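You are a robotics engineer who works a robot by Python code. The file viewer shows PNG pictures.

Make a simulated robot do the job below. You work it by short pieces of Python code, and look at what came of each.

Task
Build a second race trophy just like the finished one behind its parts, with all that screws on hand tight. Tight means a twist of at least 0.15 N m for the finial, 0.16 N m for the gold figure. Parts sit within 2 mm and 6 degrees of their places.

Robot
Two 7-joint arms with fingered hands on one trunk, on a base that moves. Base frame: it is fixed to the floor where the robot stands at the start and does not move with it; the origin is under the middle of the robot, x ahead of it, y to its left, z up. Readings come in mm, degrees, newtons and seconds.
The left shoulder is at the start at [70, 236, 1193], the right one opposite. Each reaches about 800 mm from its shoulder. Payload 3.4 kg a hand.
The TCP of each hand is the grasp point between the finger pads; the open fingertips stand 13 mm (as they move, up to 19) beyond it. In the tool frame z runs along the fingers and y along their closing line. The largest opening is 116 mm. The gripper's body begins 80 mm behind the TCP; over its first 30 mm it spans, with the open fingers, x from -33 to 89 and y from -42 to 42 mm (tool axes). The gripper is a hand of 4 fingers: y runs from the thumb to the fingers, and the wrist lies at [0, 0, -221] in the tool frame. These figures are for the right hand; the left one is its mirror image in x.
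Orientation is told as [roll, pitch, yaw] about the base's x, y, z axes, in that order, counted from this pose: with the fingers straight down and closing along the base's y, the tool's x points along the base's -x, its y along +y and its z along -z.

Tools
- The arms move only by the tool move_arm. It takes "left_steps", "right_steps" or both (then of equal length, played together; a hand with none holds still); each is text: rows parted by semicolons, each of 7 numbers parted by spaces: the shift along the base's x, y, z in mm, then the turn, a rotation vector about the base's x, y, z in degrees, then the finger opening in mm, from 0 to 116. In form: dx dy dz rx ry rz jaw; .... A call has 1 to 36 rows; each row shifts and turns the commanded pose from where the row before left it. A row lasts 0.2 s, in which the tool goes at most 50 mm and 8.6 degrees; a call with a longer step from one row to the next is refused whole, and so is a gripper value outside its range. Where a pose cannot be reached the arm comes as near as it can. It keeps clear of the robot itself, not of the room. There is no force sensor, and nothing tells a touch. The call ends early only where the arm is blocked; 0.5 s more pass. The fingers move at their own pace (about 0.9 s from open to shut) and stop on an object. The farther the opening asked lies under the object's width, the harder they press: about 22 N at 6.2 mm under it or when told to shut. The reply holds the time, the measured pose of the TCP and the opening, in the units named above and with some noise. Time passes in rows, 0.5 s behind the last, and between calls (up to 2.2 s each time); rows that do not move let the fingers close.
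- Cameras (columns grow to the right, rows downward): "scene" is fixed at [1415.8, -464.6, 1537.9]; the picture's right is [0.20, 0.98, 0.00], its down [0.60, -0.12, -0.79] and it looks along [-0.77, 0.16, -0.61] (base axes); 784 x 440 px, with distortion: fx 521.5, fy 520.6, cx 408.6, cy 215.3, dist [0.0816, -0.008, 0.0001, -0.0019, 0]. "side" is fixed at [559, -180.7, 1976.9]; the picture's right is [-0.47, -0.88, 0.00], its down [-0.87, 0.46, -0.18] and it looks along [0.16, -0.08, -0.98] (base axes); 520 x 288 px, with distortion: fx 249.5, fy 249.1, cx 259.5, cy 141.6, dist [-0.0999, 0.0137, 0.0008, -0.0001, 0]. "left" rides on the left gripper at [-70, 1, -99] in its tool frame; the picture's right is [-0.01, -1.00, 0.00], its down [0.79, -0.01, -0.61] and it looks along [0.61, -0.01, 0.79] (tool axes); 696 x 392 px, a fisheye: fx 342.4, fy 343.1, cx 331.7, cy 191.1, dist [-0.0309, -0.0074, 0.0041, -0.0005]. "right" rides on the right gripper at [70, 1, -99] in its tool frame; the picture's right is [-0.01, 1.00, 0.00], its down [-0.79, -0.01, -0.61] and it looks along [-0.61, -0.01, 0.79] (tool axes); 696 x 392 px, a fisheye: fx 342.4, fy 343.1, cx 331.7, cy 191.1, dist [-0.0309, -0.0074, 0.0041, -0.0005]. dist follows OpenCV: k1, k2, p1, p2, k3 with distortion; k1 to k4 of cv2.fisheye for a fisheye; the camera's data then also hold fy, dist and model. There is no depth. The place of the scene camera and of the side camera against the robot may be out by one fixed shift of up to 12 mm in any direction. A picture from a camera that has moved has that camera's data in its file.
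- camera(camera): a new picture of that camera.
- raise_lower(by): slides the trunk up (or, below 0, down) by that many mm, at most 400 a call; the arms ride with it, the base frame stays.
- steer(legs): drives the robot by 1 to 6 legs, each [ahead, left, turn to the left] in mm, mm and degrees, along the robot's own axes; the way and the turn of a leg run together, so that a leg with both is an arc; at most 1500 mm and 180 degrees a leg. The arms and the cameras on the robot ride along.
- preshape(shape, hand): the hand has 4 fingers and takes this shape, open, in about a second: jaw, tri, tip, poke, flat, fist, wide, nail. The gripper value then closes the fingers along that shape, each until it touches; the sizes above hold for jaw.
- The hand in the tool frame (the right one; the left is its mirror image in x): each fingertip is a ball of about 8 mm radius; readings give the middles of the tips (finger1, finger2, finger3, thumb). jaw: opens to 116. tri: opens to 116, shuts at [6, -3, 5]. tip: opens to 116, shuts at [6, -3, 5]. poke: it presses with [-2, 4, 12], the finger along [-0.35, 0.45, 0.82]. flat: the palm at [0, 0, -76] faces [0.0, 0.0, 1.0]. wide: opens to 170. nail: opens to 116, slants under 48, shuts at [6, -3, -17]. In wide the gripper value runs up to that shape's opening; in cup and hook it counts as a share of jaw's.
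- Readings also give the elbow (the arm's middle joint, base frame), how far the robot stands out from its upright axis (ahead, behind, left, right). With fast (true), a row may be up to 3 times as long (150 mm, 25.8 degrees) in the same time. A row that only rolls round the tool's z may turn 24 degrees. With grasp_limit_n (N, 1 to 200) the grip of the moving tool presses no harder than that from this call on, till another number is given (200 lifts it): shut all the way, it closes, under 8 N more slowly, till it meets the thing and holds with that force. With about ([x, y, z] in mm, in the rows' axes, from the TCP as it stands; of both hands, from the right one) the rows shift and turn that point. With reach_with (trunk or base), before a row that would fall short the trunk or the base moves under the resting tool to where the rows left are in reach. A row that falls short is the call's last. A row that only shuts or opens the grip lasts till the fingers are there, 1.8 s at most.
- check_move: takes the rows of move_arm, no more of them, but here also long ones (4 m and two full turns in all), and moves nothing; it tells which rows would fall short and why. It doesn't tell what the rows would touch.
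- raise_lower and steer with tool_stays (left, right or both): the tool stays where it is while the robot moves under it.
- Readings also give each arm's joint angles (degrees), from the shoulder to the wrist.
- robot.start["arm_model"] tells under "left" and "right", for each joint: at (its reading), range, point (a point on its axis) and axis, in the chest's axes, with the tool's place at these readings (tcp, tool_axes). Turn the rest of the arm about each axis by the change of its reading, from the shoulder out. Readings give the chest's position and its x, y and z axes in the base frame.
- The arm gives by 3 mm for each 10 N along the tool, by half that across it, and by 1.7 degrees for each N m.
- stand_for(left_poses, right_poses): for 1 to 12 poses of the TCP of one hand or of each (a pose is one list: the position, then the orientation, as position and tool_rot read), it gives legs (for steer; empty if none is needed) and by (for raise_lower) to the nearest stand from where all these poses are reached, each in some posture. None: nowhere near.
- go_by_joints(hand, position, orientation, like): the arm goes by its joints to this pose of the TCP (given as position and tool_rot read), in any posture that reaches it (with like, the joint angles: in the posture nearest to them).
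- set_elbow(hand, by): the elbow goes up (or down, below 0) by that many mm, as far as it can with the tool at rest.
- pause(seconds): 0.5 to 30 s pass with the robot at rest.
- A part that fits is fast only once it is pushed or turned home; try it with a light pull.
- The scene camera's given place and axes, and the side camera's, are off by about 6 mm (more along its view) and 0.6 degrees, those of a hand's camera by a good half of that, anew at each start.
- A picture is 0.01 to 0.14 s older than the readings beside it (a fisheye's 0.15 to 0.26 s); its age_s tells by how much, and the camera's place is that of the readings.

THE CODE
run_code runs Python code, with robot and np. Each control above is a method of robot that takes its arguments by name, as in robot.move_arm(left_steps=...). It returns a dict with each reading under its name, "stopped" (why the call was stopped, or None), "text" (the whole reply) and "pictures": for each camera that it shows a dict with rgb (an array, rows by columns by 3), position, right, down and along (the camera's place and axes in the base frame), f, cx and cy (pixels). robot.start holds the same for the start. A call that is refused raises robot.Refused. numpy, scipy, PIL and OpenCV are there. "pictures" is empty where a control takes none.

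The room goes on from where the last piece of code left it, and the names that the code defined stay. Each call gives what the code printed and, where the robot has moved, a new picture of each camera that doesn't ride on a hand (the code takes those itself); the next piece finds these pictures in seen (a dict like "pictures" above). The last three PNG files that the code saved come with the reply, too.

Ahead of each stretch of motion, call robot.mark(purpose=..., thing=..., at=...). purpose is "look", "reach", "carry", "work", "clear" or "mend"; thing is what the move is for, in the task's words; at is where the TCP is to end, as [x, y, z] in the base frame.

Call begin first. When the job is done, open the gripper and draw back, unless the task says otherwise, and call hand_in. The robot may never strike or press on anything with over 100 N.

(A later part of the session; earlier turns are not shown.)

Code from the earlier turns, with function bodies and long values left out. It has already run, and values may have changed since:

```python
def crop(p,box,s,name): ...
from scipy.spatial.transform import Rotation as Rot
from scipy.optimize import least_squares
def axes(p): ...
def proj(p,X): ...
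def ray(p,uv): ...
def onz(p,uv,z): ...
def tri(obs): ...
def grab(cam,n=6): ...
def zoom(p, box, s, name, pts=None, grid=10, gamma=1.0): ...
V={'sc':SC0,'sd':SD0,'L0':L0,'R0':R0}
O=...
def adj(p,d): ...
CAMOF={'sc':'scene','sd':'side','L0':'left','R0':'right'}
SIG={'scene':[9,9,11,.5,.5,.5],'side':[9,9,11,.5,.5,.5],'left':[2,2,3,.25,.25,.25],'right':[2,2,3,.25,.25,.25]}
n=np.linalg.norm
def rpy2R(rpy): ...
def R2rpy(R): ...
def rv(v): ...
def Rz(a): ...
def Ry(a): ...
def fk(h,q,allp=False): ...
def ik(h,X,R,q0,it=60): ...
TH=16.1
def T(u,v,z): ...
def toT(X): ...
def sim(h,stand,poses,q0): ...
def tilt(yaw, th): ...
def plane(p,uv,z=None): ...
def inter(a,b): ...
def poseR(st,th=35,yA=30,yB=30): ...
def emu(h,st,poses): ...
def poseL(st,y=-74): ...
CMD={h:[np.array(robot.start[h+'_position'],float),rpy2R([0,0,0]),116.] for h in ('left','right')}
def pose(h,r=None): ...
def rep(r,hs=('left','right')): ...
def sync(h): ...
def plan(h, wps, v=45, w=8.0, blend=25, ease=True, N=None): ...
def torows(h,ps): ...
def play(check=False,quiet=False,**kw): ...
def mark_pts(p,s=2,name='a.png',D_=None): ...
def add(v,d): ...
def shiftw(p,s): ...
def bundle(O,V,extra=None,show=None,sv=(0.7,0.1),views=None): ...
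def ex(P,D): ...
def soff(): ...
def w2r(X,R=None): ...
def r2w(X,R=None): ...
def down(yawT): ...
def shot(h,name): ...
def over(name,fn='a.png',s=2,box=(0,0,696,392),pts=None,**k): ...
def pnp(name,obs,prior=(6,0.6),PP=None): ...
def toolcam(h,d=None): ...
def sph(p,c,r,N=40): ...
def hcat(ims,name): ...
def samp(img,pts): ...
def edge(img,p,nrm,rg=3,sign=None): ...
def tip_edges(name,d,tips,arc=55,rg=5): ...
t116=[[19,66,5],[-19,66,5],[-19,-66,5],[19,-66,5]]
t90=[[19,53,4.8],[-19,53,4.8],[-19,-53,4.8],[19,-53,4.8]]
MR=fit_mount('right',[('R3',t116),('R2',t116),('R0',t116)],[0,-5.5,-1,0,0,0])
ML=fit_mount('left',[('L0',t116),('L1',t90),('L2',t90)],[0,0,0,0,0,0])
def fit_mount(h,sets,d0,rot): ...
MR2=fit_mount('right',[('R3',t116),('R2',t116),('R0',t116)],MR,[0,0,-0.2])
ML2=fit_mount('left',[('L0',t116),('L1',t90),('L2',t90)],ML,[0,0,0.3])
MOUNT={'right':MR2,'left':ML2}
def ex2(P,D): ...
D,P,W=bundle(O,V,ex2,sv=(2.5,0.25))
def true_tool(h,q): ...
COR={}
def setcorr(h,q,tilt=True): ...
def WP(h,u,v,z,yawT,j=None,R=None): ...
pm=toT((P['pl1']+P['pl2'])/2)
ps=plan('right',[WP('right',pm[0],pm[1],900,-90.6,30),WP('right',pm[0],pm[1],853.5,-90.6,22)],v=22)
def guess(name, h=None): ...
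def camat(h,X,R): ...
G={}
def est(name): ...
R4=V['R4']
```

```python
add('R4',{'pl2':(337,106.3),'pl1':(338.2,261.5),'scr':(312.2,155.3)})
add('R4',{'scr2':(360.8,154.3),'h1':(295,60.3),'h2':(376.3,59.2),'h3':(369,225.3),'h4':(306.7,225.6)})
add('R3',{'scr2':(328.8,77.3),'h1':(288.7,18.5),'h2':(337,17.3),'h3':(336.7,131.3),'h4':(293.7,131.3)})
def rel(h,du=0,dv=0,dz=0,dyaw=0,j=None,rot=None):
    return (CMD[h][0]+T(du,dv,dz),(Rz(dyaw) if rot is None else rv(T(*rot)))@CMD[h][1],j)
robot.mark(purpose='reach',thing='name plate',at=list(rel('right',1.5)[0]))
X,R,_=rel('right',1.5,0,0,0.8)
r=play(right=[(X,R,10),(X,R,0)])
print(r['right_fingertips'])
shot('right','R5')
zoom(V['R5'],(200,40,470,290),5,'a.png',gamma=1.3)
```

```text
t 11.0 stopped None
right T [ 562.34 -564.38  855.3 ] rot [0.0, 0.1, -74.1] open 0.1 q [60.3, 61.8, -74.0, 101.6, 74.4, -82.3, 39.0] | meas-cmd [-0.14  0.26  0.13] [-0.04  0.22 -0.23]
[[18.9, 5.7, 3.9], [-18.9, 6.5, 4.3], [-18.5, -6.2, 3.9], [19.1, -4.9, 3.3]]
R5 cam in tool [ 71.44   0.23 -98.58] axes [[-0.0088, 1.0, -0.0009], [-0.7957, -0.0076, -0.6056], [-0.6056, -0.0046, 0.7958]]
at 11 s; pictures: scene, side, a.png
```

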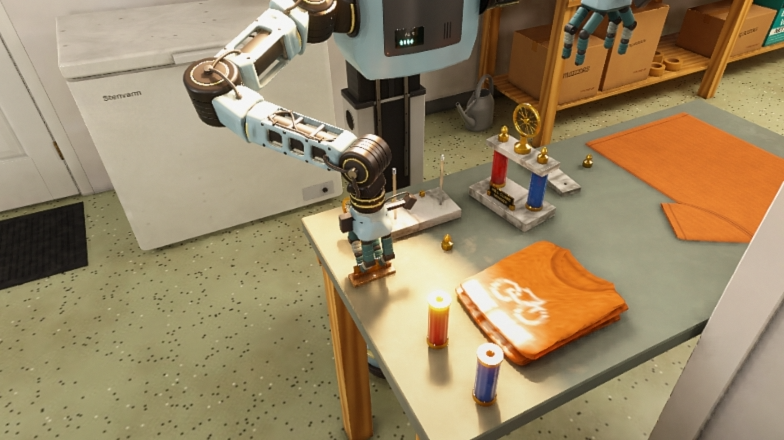

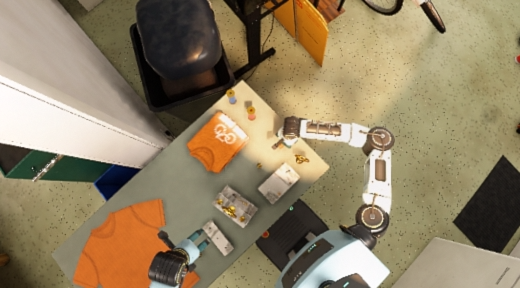

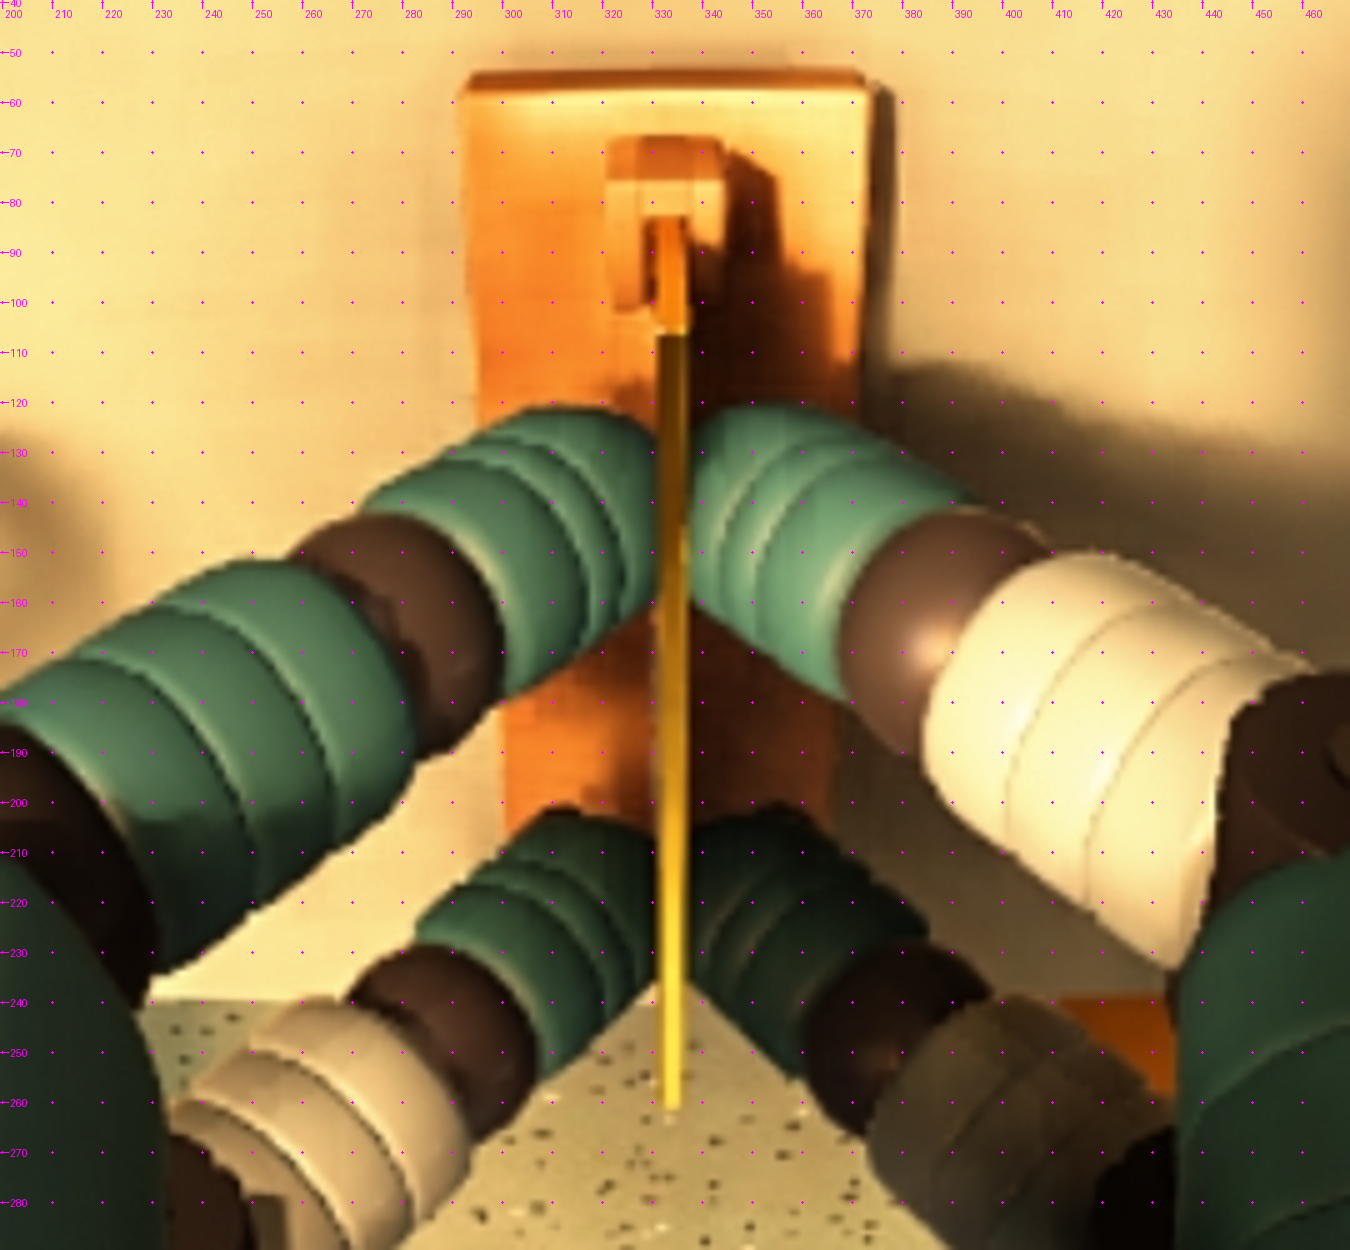

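```python
add('R5',{'pl2':(334,106.3),'pl1':(333.8,261.3),'h1':(291.5,58.3),'h2':(374,57.6)})
cm=toT((P['clA']+P['clB'])/2); print(cm)
ps=plan('right',[rel('right',dz=25)],v=12,ease=False)
sv_=list(CMD['right']); CMD['right']=list(ps[-1])
ps+=plan('right',[WP('right',560,-520,935,-90.3),WP('right',548,-406.6,945,-90.3),WP('right',455,-406.6,935,-90.3),WP('right',cm[0],cm[1],915,-90.3),WP('right',cm[0],cm[1],897,-90.3)],v=35,blend=25)
CMD['right']=sv_
for p_ in ps: print(toT(p_[0]-COR['right'][0]))
play(check=True,right=ps)
zoom(seen['side'],(255,90,335,170),10,'a.png'); zoom(seen['scene'],(330,150,450,290),7,'b.png')
```

```text
[ 409.29 -406.59  849.31]
[ 565.86 -565.65  861.83]
[ 565.86 -565.65  870.17]
[ 565.86 -565.65  878.5 ]
[ 564.46 -554.73  892.02]
[ 561.64 -532.65  918.62]
[ 558.45 -505.14  934.97]
[ 554.84 -471.26  939.3 ]
[ 551.19 -436.71  942.34]
[ 538.9  -411.77  943.51]
[ 508.87 -406.6   940.79]
[ 474.25 -406.6   936.82]
[ 440.85 -406.6   928.31]
[ 413.63 -406.59  911.6 ]
[ 409.29 -406.59  897.  ]
14 rows: every row is in reach
right fingertips at the last pose, as now bent (base frame): [[503.0, -257.0, 895.0], [513.0, -294.0, 895.0], [502.0, -297.0, 895.0], [492.0, -260.0, 896.0]]
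at 11 s; pictures: scene, side, a.png, b.png
```

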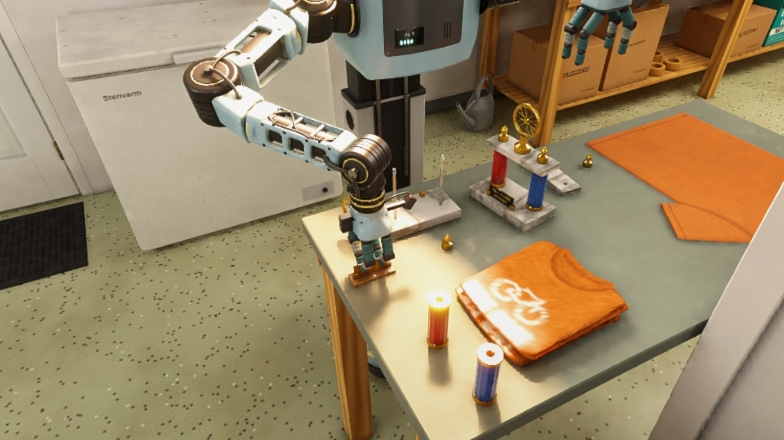

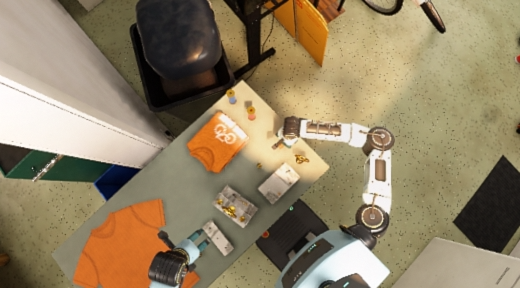

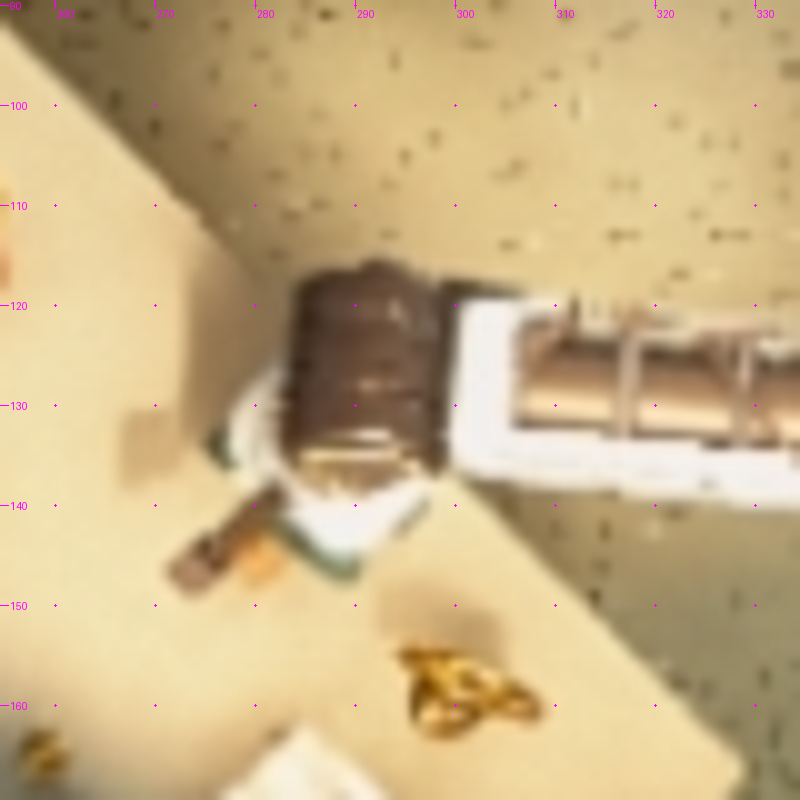

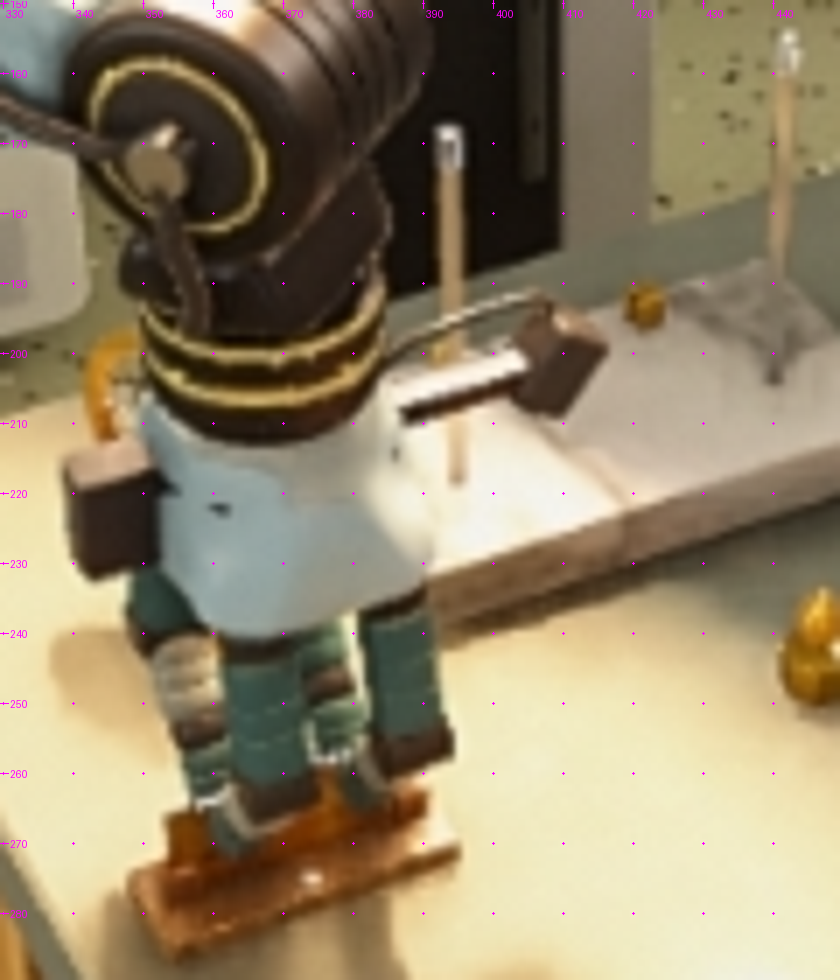

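```python
robot.mark(purpose='carry',thing='name plate',at=list(WP('right',cm[0],cm[1],871,-90)[0]))
r=play(right=ps)
shot('right','R6'); G['R6']=guess('R6'); over('R6')
zoom(V['R6'],(280,20,390,150),9,'b.png',gamma=1.2); zoom(V['R6'],(280,140,390,270),9,'c.png',gamma=1.0)
```

```text
t 14.3 stopped None
right T [ 406.35 -404.55  898.  ] rot [0.1, 0.0, -74.1] open 0.1 q [61.6, 52.7, -80.0, 138.0, 68.9, -93.8, 83.1] | meas-cmd [ 0.43  1.03 -0.67] [-0.11  0.09  0.27]
R6 cam in tool [  70.71    0.15 -100.6 ] axes [[-0.0093, 1.0, -0.0011], [-0.7942, -0.008, -0.6076], [-0.6076, -0.0048, 0.7942]]
at 14 s; pictures: scene, side, a.png, b.png, c.png
```

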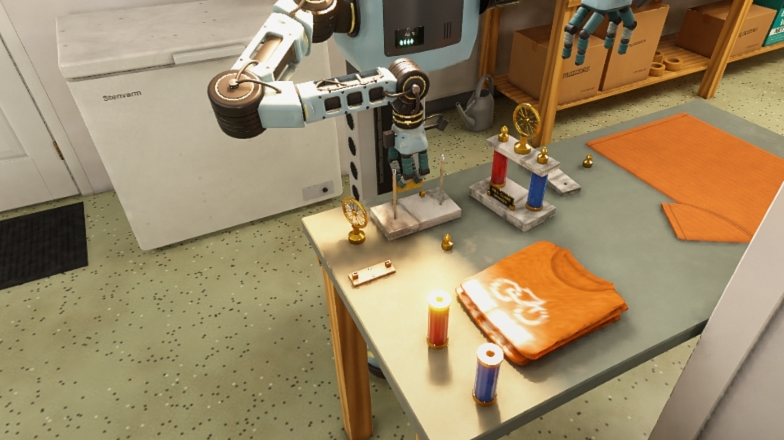

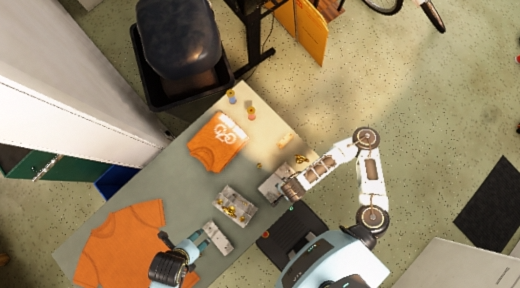

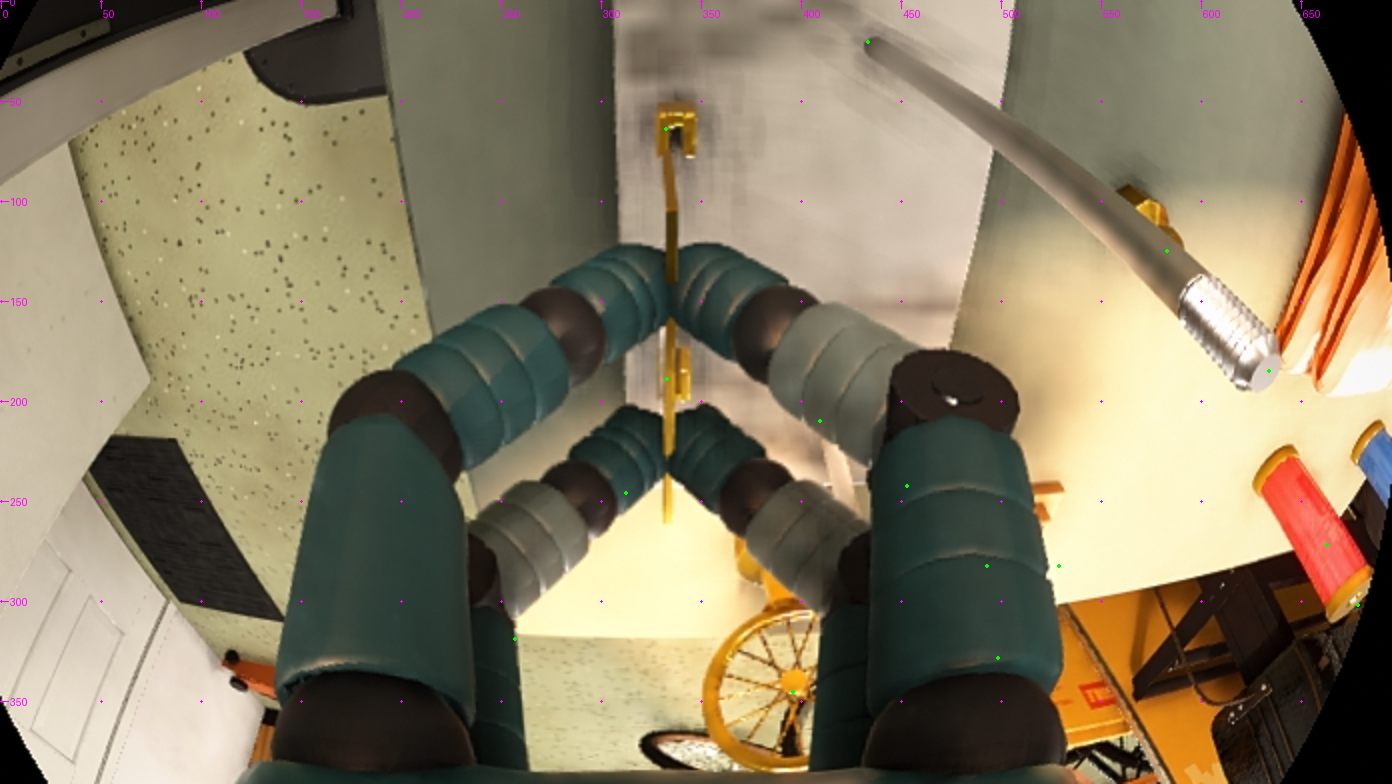

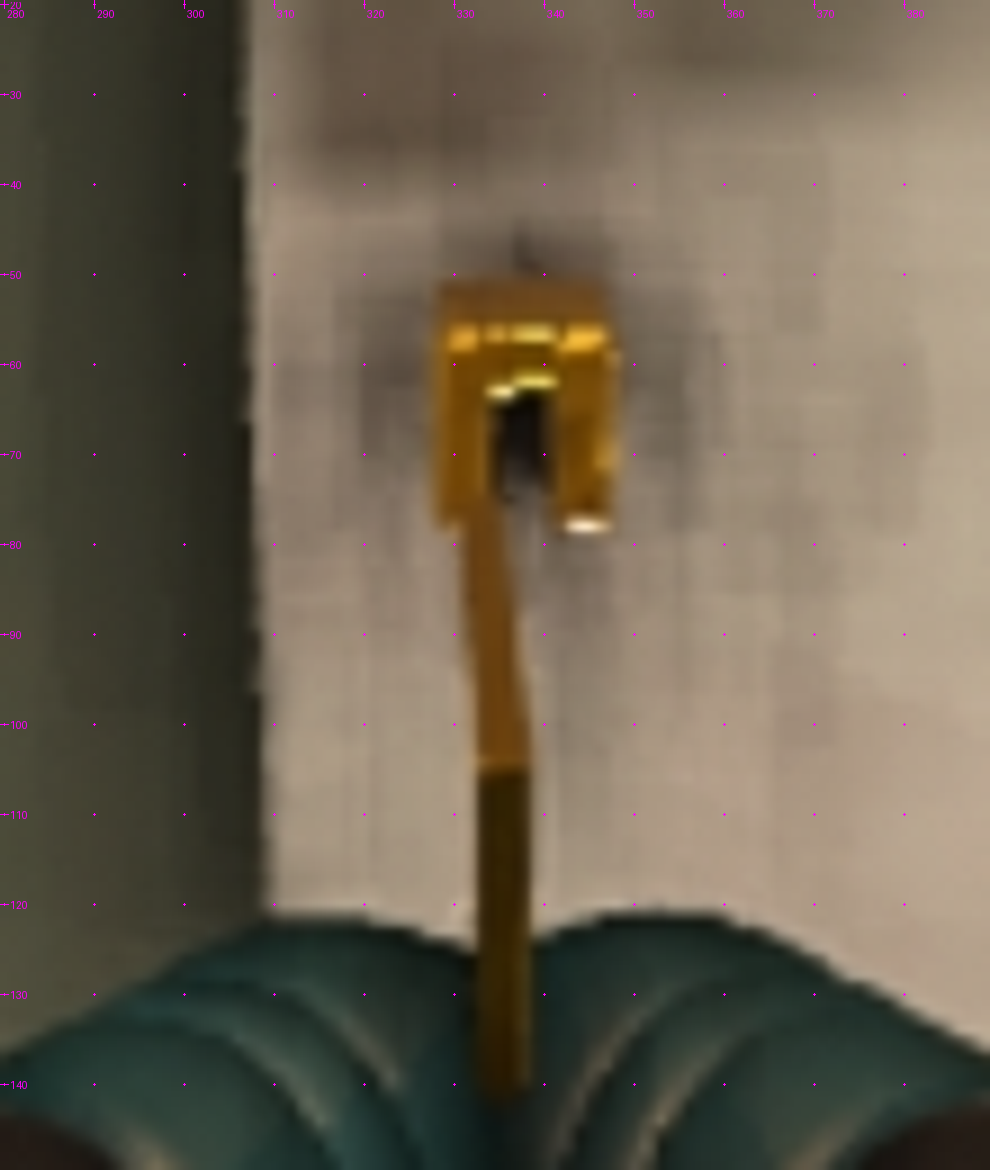

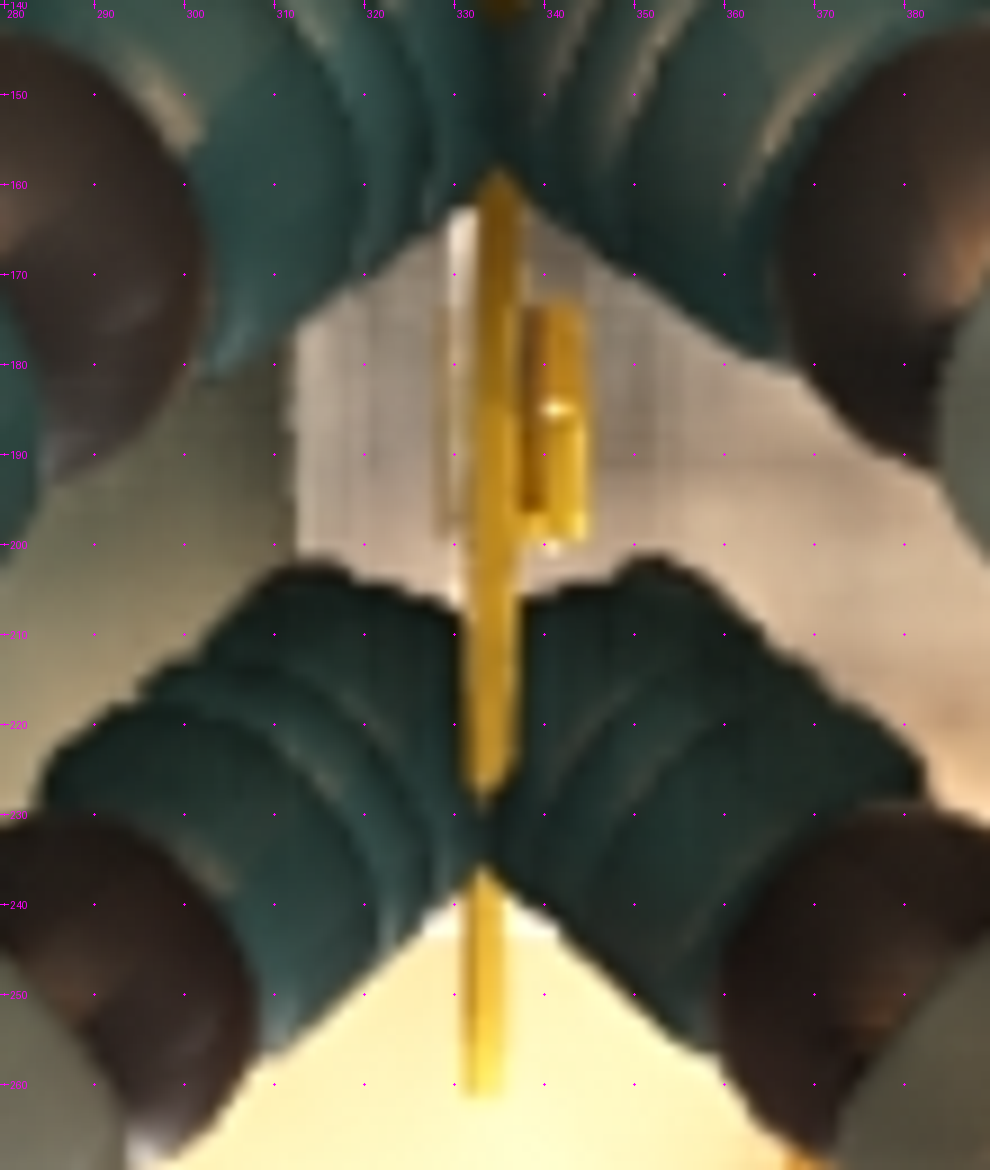

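```python
R6=V['R6']
hcat([zoom(R6,(415,5,465,50),10,None),zoom(R6,(575,125,655,205),10,None)],'a.png')
hcat([zoom(R6,(345,295,420,392),8,None),zoom(R6,(620,205,696,320),8,None)],'b.png')
hcat([zoom(R4,(0,0,180,80),6,None)],'c.png')
```

```text
at 14 s; pictures: a.png, b.png, c.png
```

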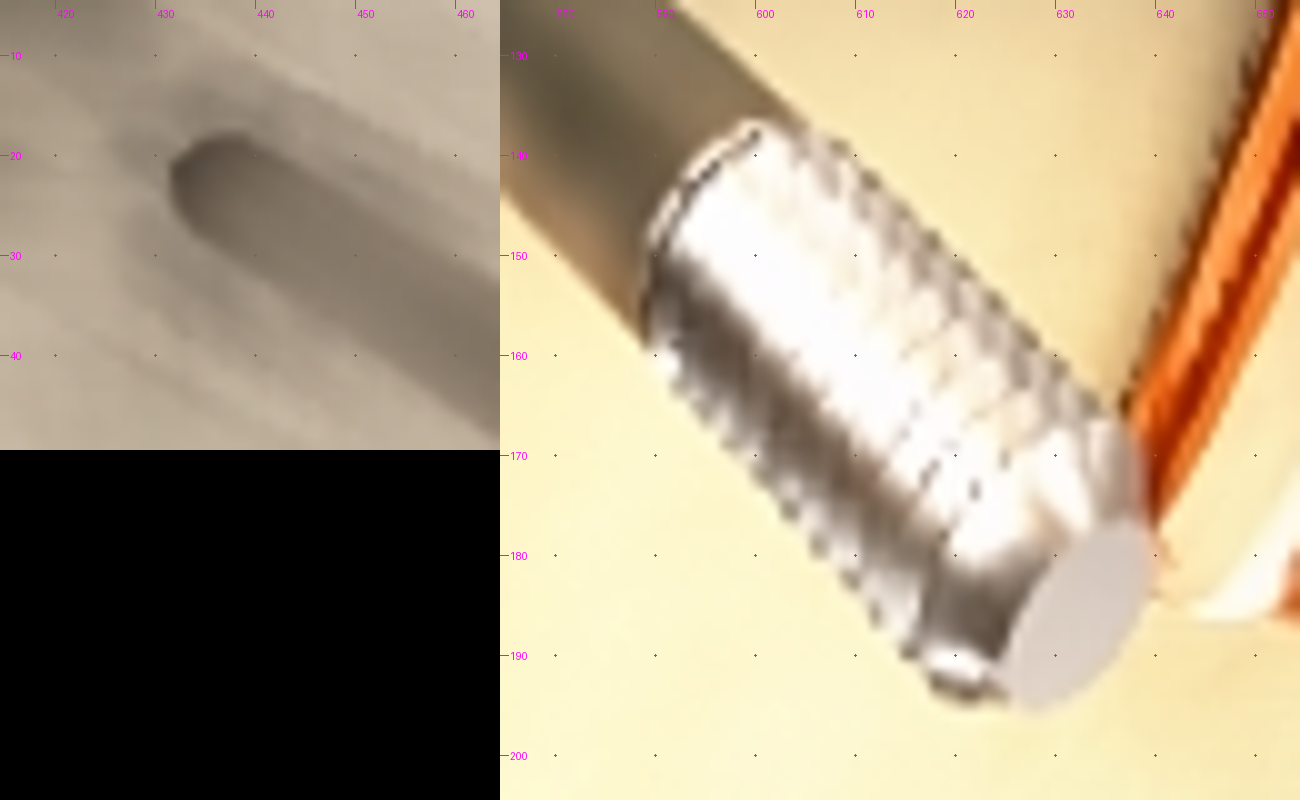

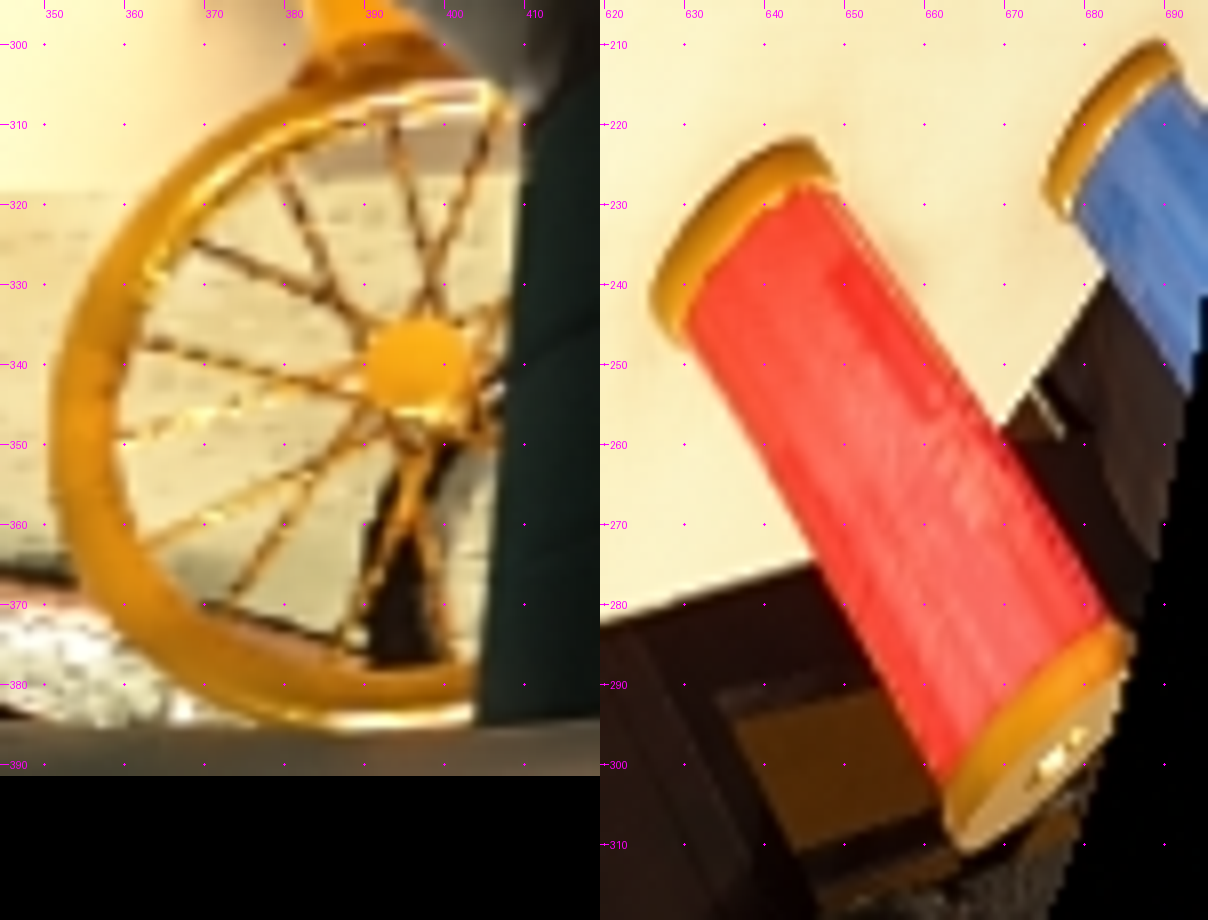

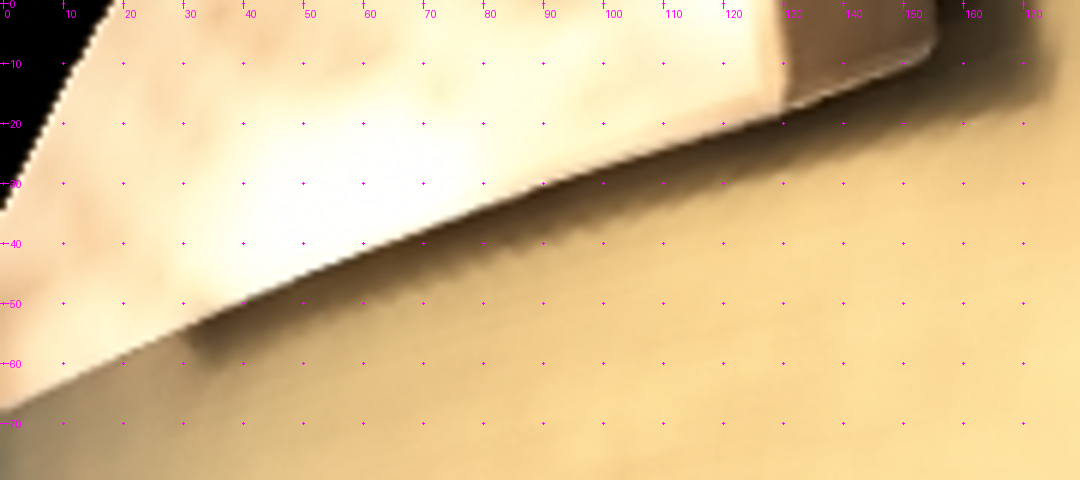

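```python
add('R6',{'rAf':(436.7,23.5),'rAt':(632.2,186.2),'red':(676,299.3),'hub':(396.5,343.5)})
add('R4',{'B4':(129.5,18)})
for k in ('R4','R5','R6'):
    if k not in G: pass
G['R5']=adj(G['R4'],np.zeros(6))
def ba(views,free,extra=None,pv=(2.5,0.25),pp=0.4):
    base={v:est(v) for v in views}; ks=[k for k in O if any(v in O[k] for v in views) and (k in P or k in free)]
    for k in ks:
        if k not in P: P[k]=tri([(est(v),np.array(uv)) for v,uv in O[k].items()])[0]
    def un(x):
        return {v:adj(base[v],x[6*i:6*i+6]) for i,v in enumerate(views)},{**P,**{k:P[k]+x[6*len(views)+3*i:6*len(views)+3*i+3] for i,k in enumerate(ks)}}
    def f(x):
        C,Q=un(x); r=[x[:6*len(views)]/np.tile(np.repeat(pv,3),len(views))]
        for k in ks:
            if k not in free: r.append((Q[k]-P[k])/pp)
            for v,uv in O[k].items():
                if v in views or k in free: r.append((proj(C[v] if v in C else est(v),Q[k])[0]-uv)/0.4)
        if extra: r.append(extra(Q))
        return np.concatenate(r)
    s=least_squares(f,np.zeros(6*len(views)+3*len(ks)),loss='soft_l1',f_scale=2); C,Q=un(s.x)
    for v in views:
        W[v]=C[v]; G.pop(v,None); X,R=true_tool(CAMOF[v],C[v]) if CAMOF[v] in MOUNT else (None,None)
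        print(v,'d',toT(C[v]['position']-base[v]['position']),'TCP',toT(X),R2rpy(Rz(-TH)@R),{k:(proj(C[v],Q[k])[0]-O[k][v]).round(1).tolist() for k in ks if v in O[k] and n(proj(C[v],Q[k])[0]-O[k][v])>0.7})
    for k in ks:
        if k in free or n(Q[k]-P[k])>0.5: print(' ',k,toT(Q[k]),toT(Q[k]-P[k]))
    return Q
def lev(*gs):
    def f(Q):
        r=[]
        for g in gs: z=np.array([Q[k][2] for k in g]); r+=list((z-z.mean())/0.15)
        return np.array(r)
    return f
Q=ba(['R3','R4','R5'],['pl1','pl2','scr','scr2','h1','h2','h3','h4'],lev(['pl1','pl2'],['h1','h2','h3','h4'],['scr','scr2']))
P.update({k:Q[k] for k in ['pl1','pl2','scr','scr2','h1','h2','h3','h4']})
Q=ba(['R6'],[])
c6=W['R6']
print('base front edge',[toT(onz(c6,q,842.6)) for q in [(307.5,30),(309,120),(312.3,200)]])
print('clipA outer bottom',toT(onz(c6,(337.5,50.8),842.6)),'clipB open bottom',toT(onz(c6,(342,173),842.6)))
for z in (851.6,852.6,853.6,854.6):
    print(z,[toT(onz(c6,q,z))[:2] for q in [(337.7,56.5),(337.5,62.8),(344.5,78.5),(342,185),(336.7,196),(336.7,199.7)]])
X6,R6t=true_tool('right',c6)
ztop=X6[2]+(P['pl2'][2]-true_tool('right',W['R5'])[0][2]); print('plate top z',ztop)
a=onz(c6,(335.5,105),ztop);b=onz(c6,(333.3,261.2),ztop); print(toT(a),toT(b),n(a-b))
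for H in (28,30,32): print(H,toT(onz(c6,(332.9,74),ztop-H)))
```

```text
R3 d [0.32 0.12 0.23] TCP [ 577.8  -567.17  953.51] [ -0.24  -0.04 -89.97] {}
R4 d [-0.53  0.89  2.21] TCP [ 562.58 -564.21  855.31] [ -0.32   0.3  -91.13] {}
R5 d [-0.49  1.04  0.4 ] TCP [ 564.   -565.06  854.25] [ -0.03  -0.26 -90.46] {}
  B4 [ 490.34 -493.07  842.25] [ 0.05 -0.81 -0.04]
  pl1 [ 564.02 -601.3   856.24] [ 0.06  0.06 -0.11]
  pl2 [ 564.81 -529.88  856.28] [ 0.05  0.07 -0.18]
  scr [ 553.34 -565.31  826.62] [ 0.12  0.09 -0.05]
  scr2 [ 574.61 -565.26  826.62] [-1.05 -1.4  -3.33]
  h1 [ 548.8  -522.47  825.59] [-1.13  0.35 -1.21]
  h2 [ 580.25 -522.62  825.59] [-0.1  -0.87 -5.73]
  h3 [ 580.01 -608.35  825.61] [-1.23 -1.52 -2.04]
  h4 [ 547.78 -607.96  825.6 ] [-1.77 -0.35 -0.71]
R6 d [-2.96  1.58  1.54] TCP [ 407.32 -405.24  898.72] [  0.45  -0.13 -90.14] {}
base front edge [array([ 396.78, -356.49,  842.6 ]), array([ 395.82, -402.57,  842.6 ]), array([ 395.37, -453.96,  842.6 ])]
clipA outer bottom [ 410.2  -366.83  842.6 ] clipB open bottom [ 412.58 -435.09  842.6 ]
851.6 [array([ 410.1 , -367.24]), array([ 410.01, -370.18]), array([ 413.11, -377.65]), array([ 412.33, -436.65]), array([ 409.5 , -444.07]), array([ 409.5 , -446.66])]
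852.6 [array([ 410.08, -366.98]), array([ 409.99, -369.9 ]), array([ 413.07, -377.31]), array([ 412.3 , -435.91]), array([ 409.49, -443.28]), array([ 409.49, -445.85])]
853.6 [array([ 410.06, -366.71]), array([ 409.97, -369.61]), array([ 413.02, -376.97]), array([ 412.26, -435.17]), array([ 409.47, -442.49]), array([ 409.47, -445.04])]
854.6 [array([ 410.04, -366.44]), array([ 409.95, -369.32]), array([ 412.98, -376.64]), array([ 412.22, -434.43]), array([ 409.45, -441.7 ]), array([ 409.45, -444.23])]
plate top z 900.7579036601761
[ 408.4  -369.77  900.76] [ 407.25 -441.18  900.76] 71.4209370043498
28 [ 407.84 -368.65  872.76]
30 [ 407.85 -369.29  870.76]
32 [ 407.86 -369.94  868.76]
at 14 s; pictures: none, as the robot has not moved
```

```python
setcorr('right',W['R6'])
ps=plan('right',[rel('right',2.4,-0.55,-13.5,0.5)],N=2,ease=False)
r=play(right=ps)
shot('right','R7'); G['R7']=guess('R7')
hcat([zoom(V['R7'],(305,45,365,150),10,None,gamma=1.0),zoom(V['R7'],(305,160,365,265),10,None)],'a.png')
```

```text
true TCP [ 407.32 -405.24  898.72] rot(T) [  0.45  -0.13 -90.14] cmd-true [-1.4  -0.34 -0.05] [ 0.21  0.23 -0.33]
t 15.0 stopped None
right T [ 408.6  -406.14  885.  ] rot [0.0, 0.0, -74.1] open 0.1 q [60.3, 52.8, -81.1, 136.5, 66.8, -92.3, 82.0] | meas-cmd [ 0.28 -0.01 -0.17] [-0.13  0.19 -0.23]
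R7 cam in tool [ 69.78  -0.4  -98.9 ] axes [[-0.0081, 1.0, -0.0], [-0.7955, -0.0065, -0.606], [-0.606, -0.0049, 0.7955]]
at 15 s; pictures: scene, side, a.png
```

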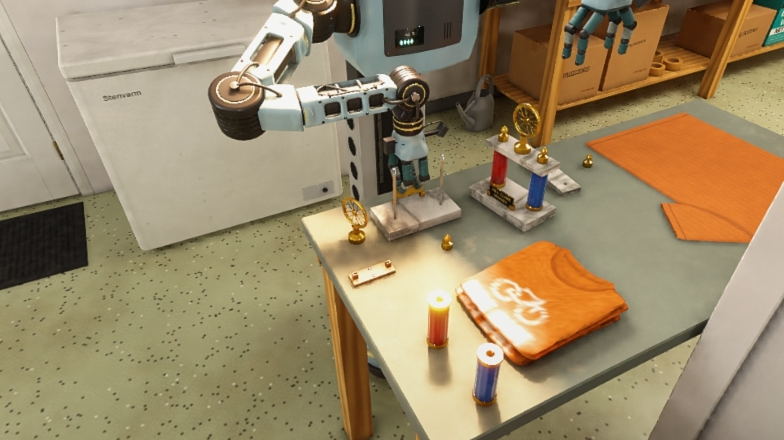

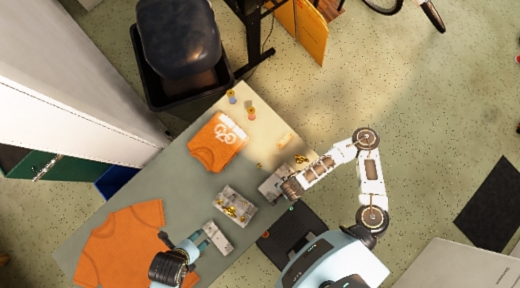

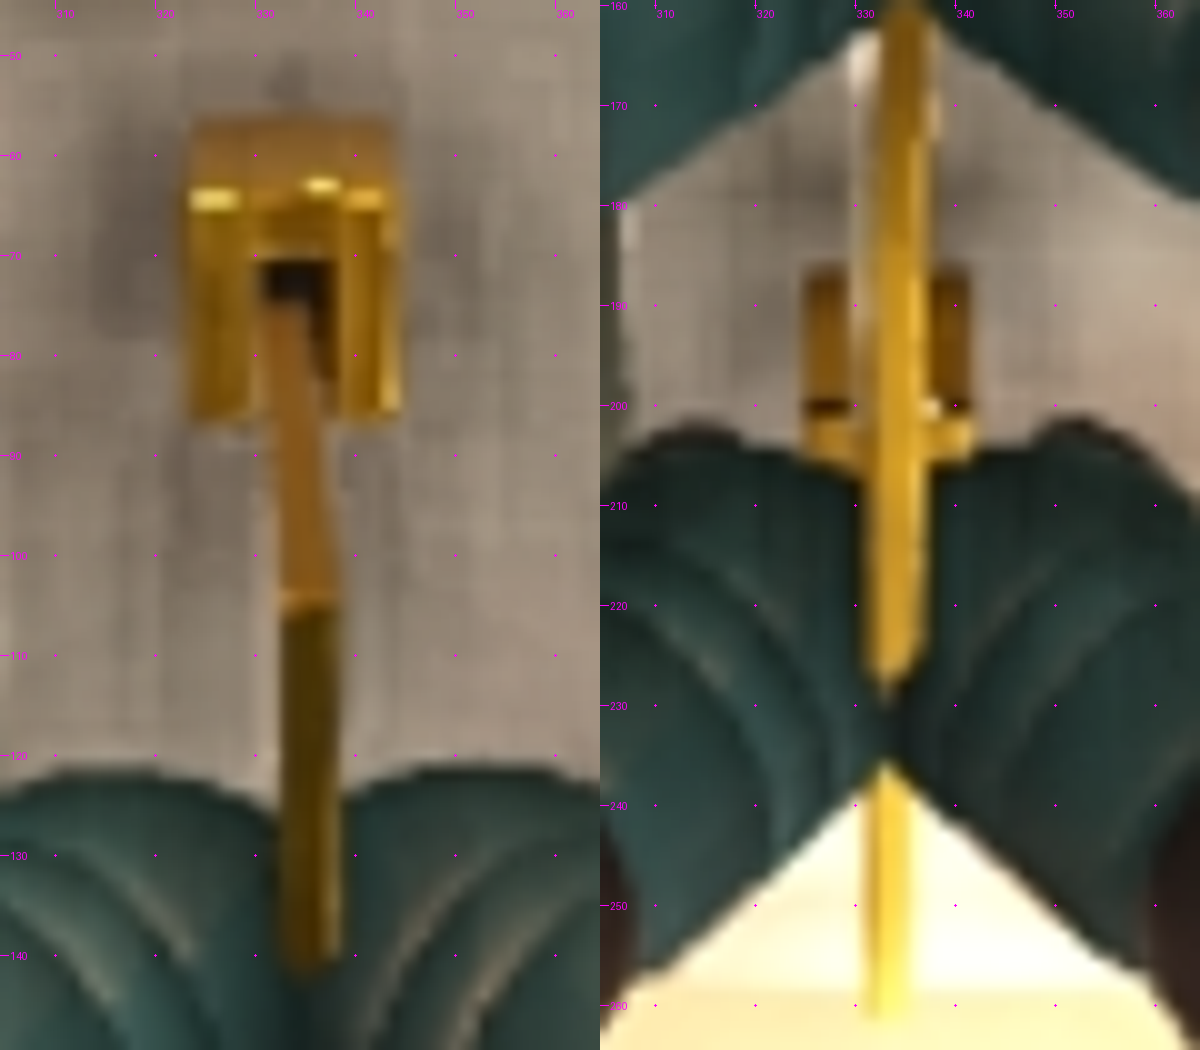

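```python
a=rel('right',0.7,0,-1,0.4); 
ps=[(a[0],a[1],0)]+[(a[0]+T(0,0,-d),a[1],0) for d in (3,7,11,13.2)]
r=play(right=ps)
shot('right','R8'); G['R8']=guess('R8')
hcat([zoom(V['R8'],(305,45,365,150),10,None,gamma=1.0),zoom(V['R8'],(305,160,365,265),10,None)],'a.png')
zoom(grab('scene',4),(360,130,470,240),9,'b.png')
```

```text
t 16.3 stopped None
right T [ 408.7  -405.44  872.5 ] rot [-0.2, 0.0, -73.6] open 0.1 q [58.9, 52.6, -82.4, 135.3, 64.6, -90.9, 80.8] | meas-cmd [-0.32  0.69  1.53] [-0.19  0.38 -0.13]
R8 cam in tool [ 70.59   0.31 -99.7 ] axes [[-0.0088, 1.0, -0.0026], [-0.7967, -0.0086, -0.6043], [-0.6043, -0.0033, 0.7968]]
at 16 s; pictures: scene, side, a.png, b.png
```

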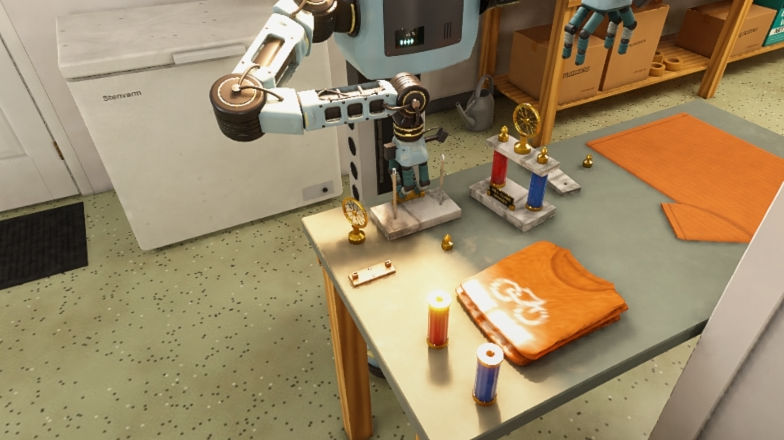

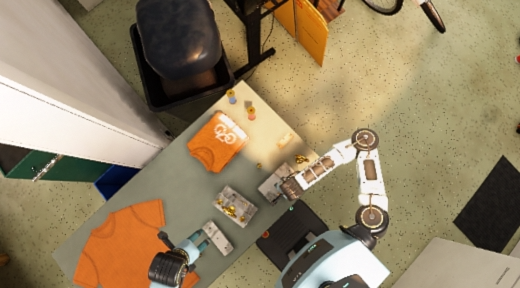

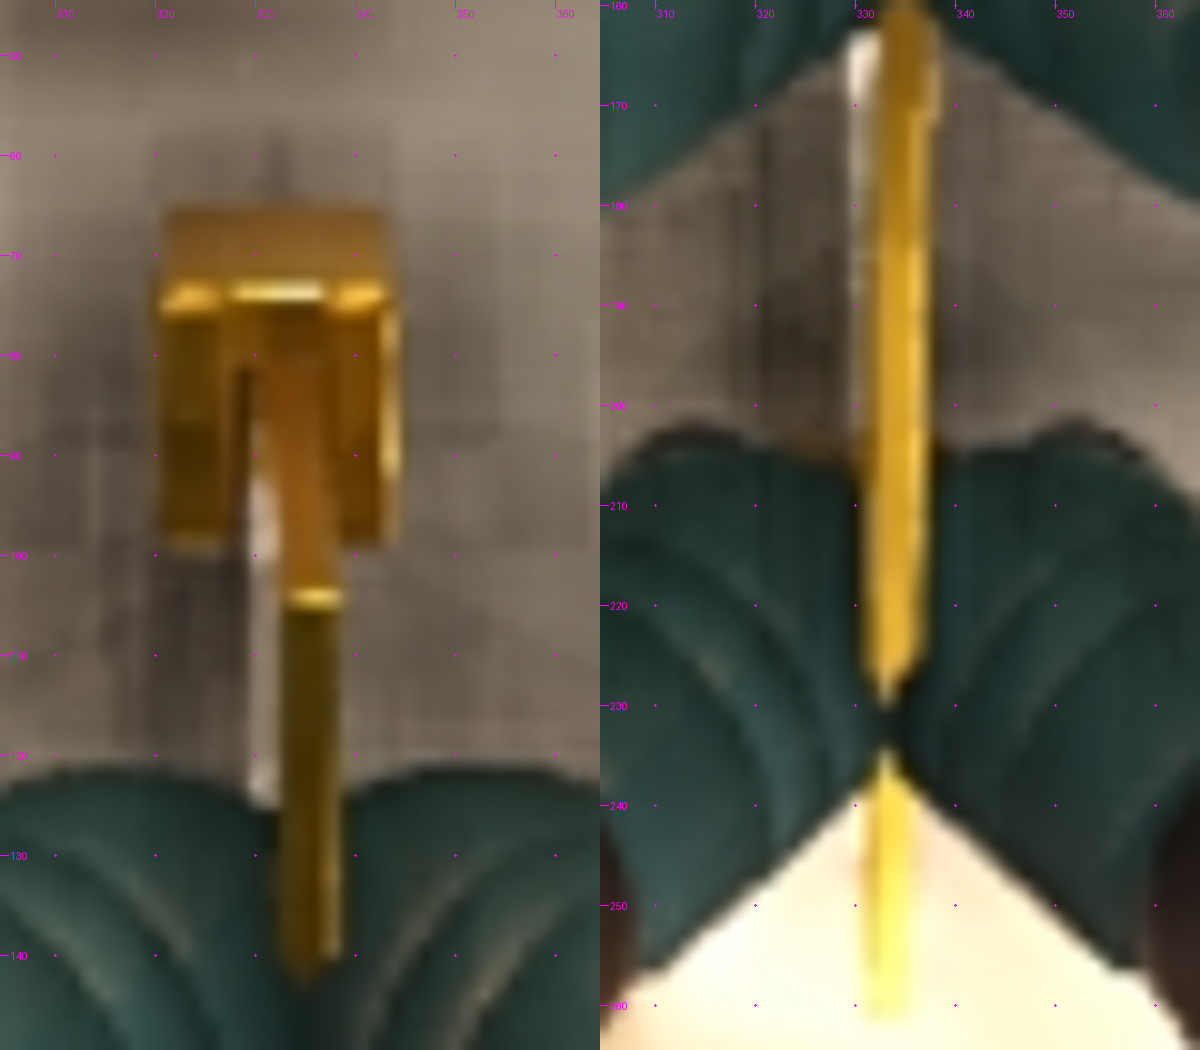

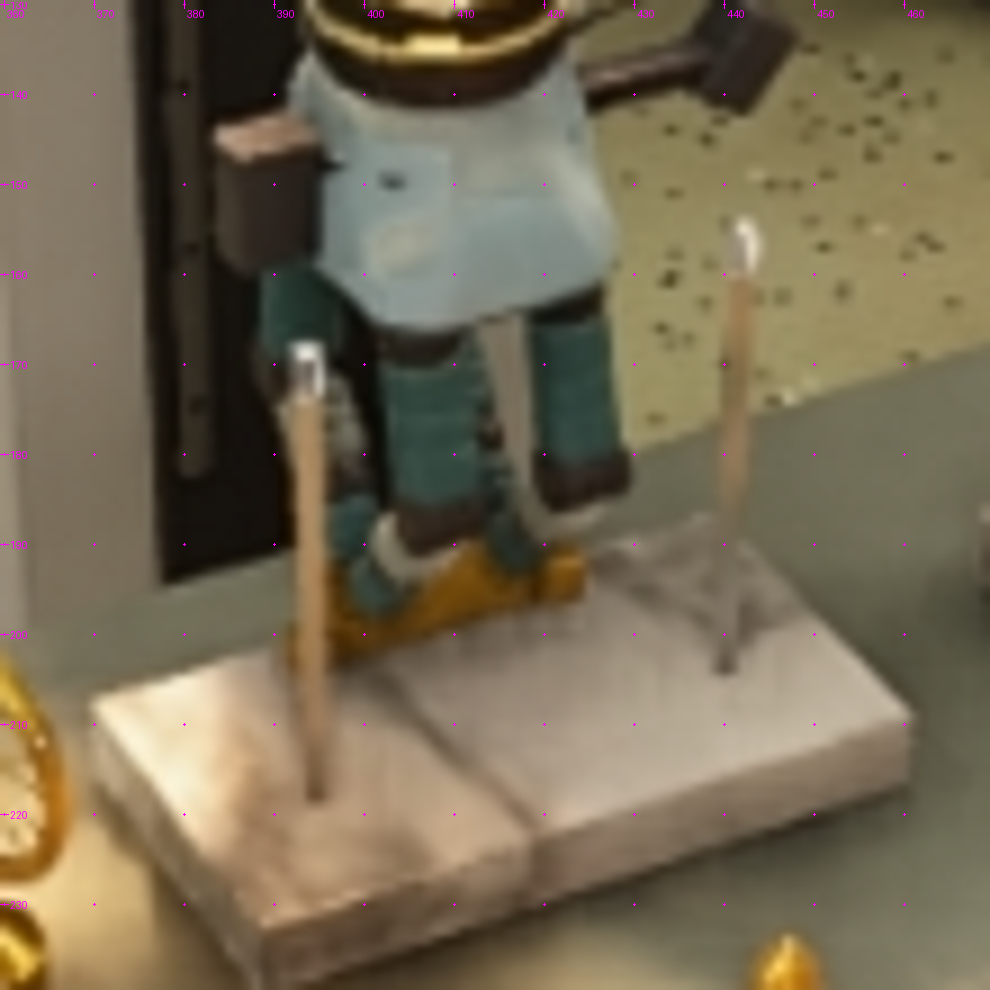

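```python
P['cAb']=onz(c6,(337.5,50.8),842.6); P['cAt']=onz(c6,(337.7,56.7),853.6)
print(proj(est('R8'),[P['cAb'],P['cAt'],P['rAt'],P['rAf']]))
q=proj(est('R8'),[P['rAt']])[0]; 
hcat([zoom(V['R8'],(600,150,696,300),6,None),zoom(V['R8'],(420,0,500,70),8,None)],'a.png'); over('R8','b.png')
```

```text
[[332.49  66.38]
 [332.31  74.93]
 [714.39 326.11]
 [450.09  35.09]]
at 16 s; pictures: a.png, b.png
```

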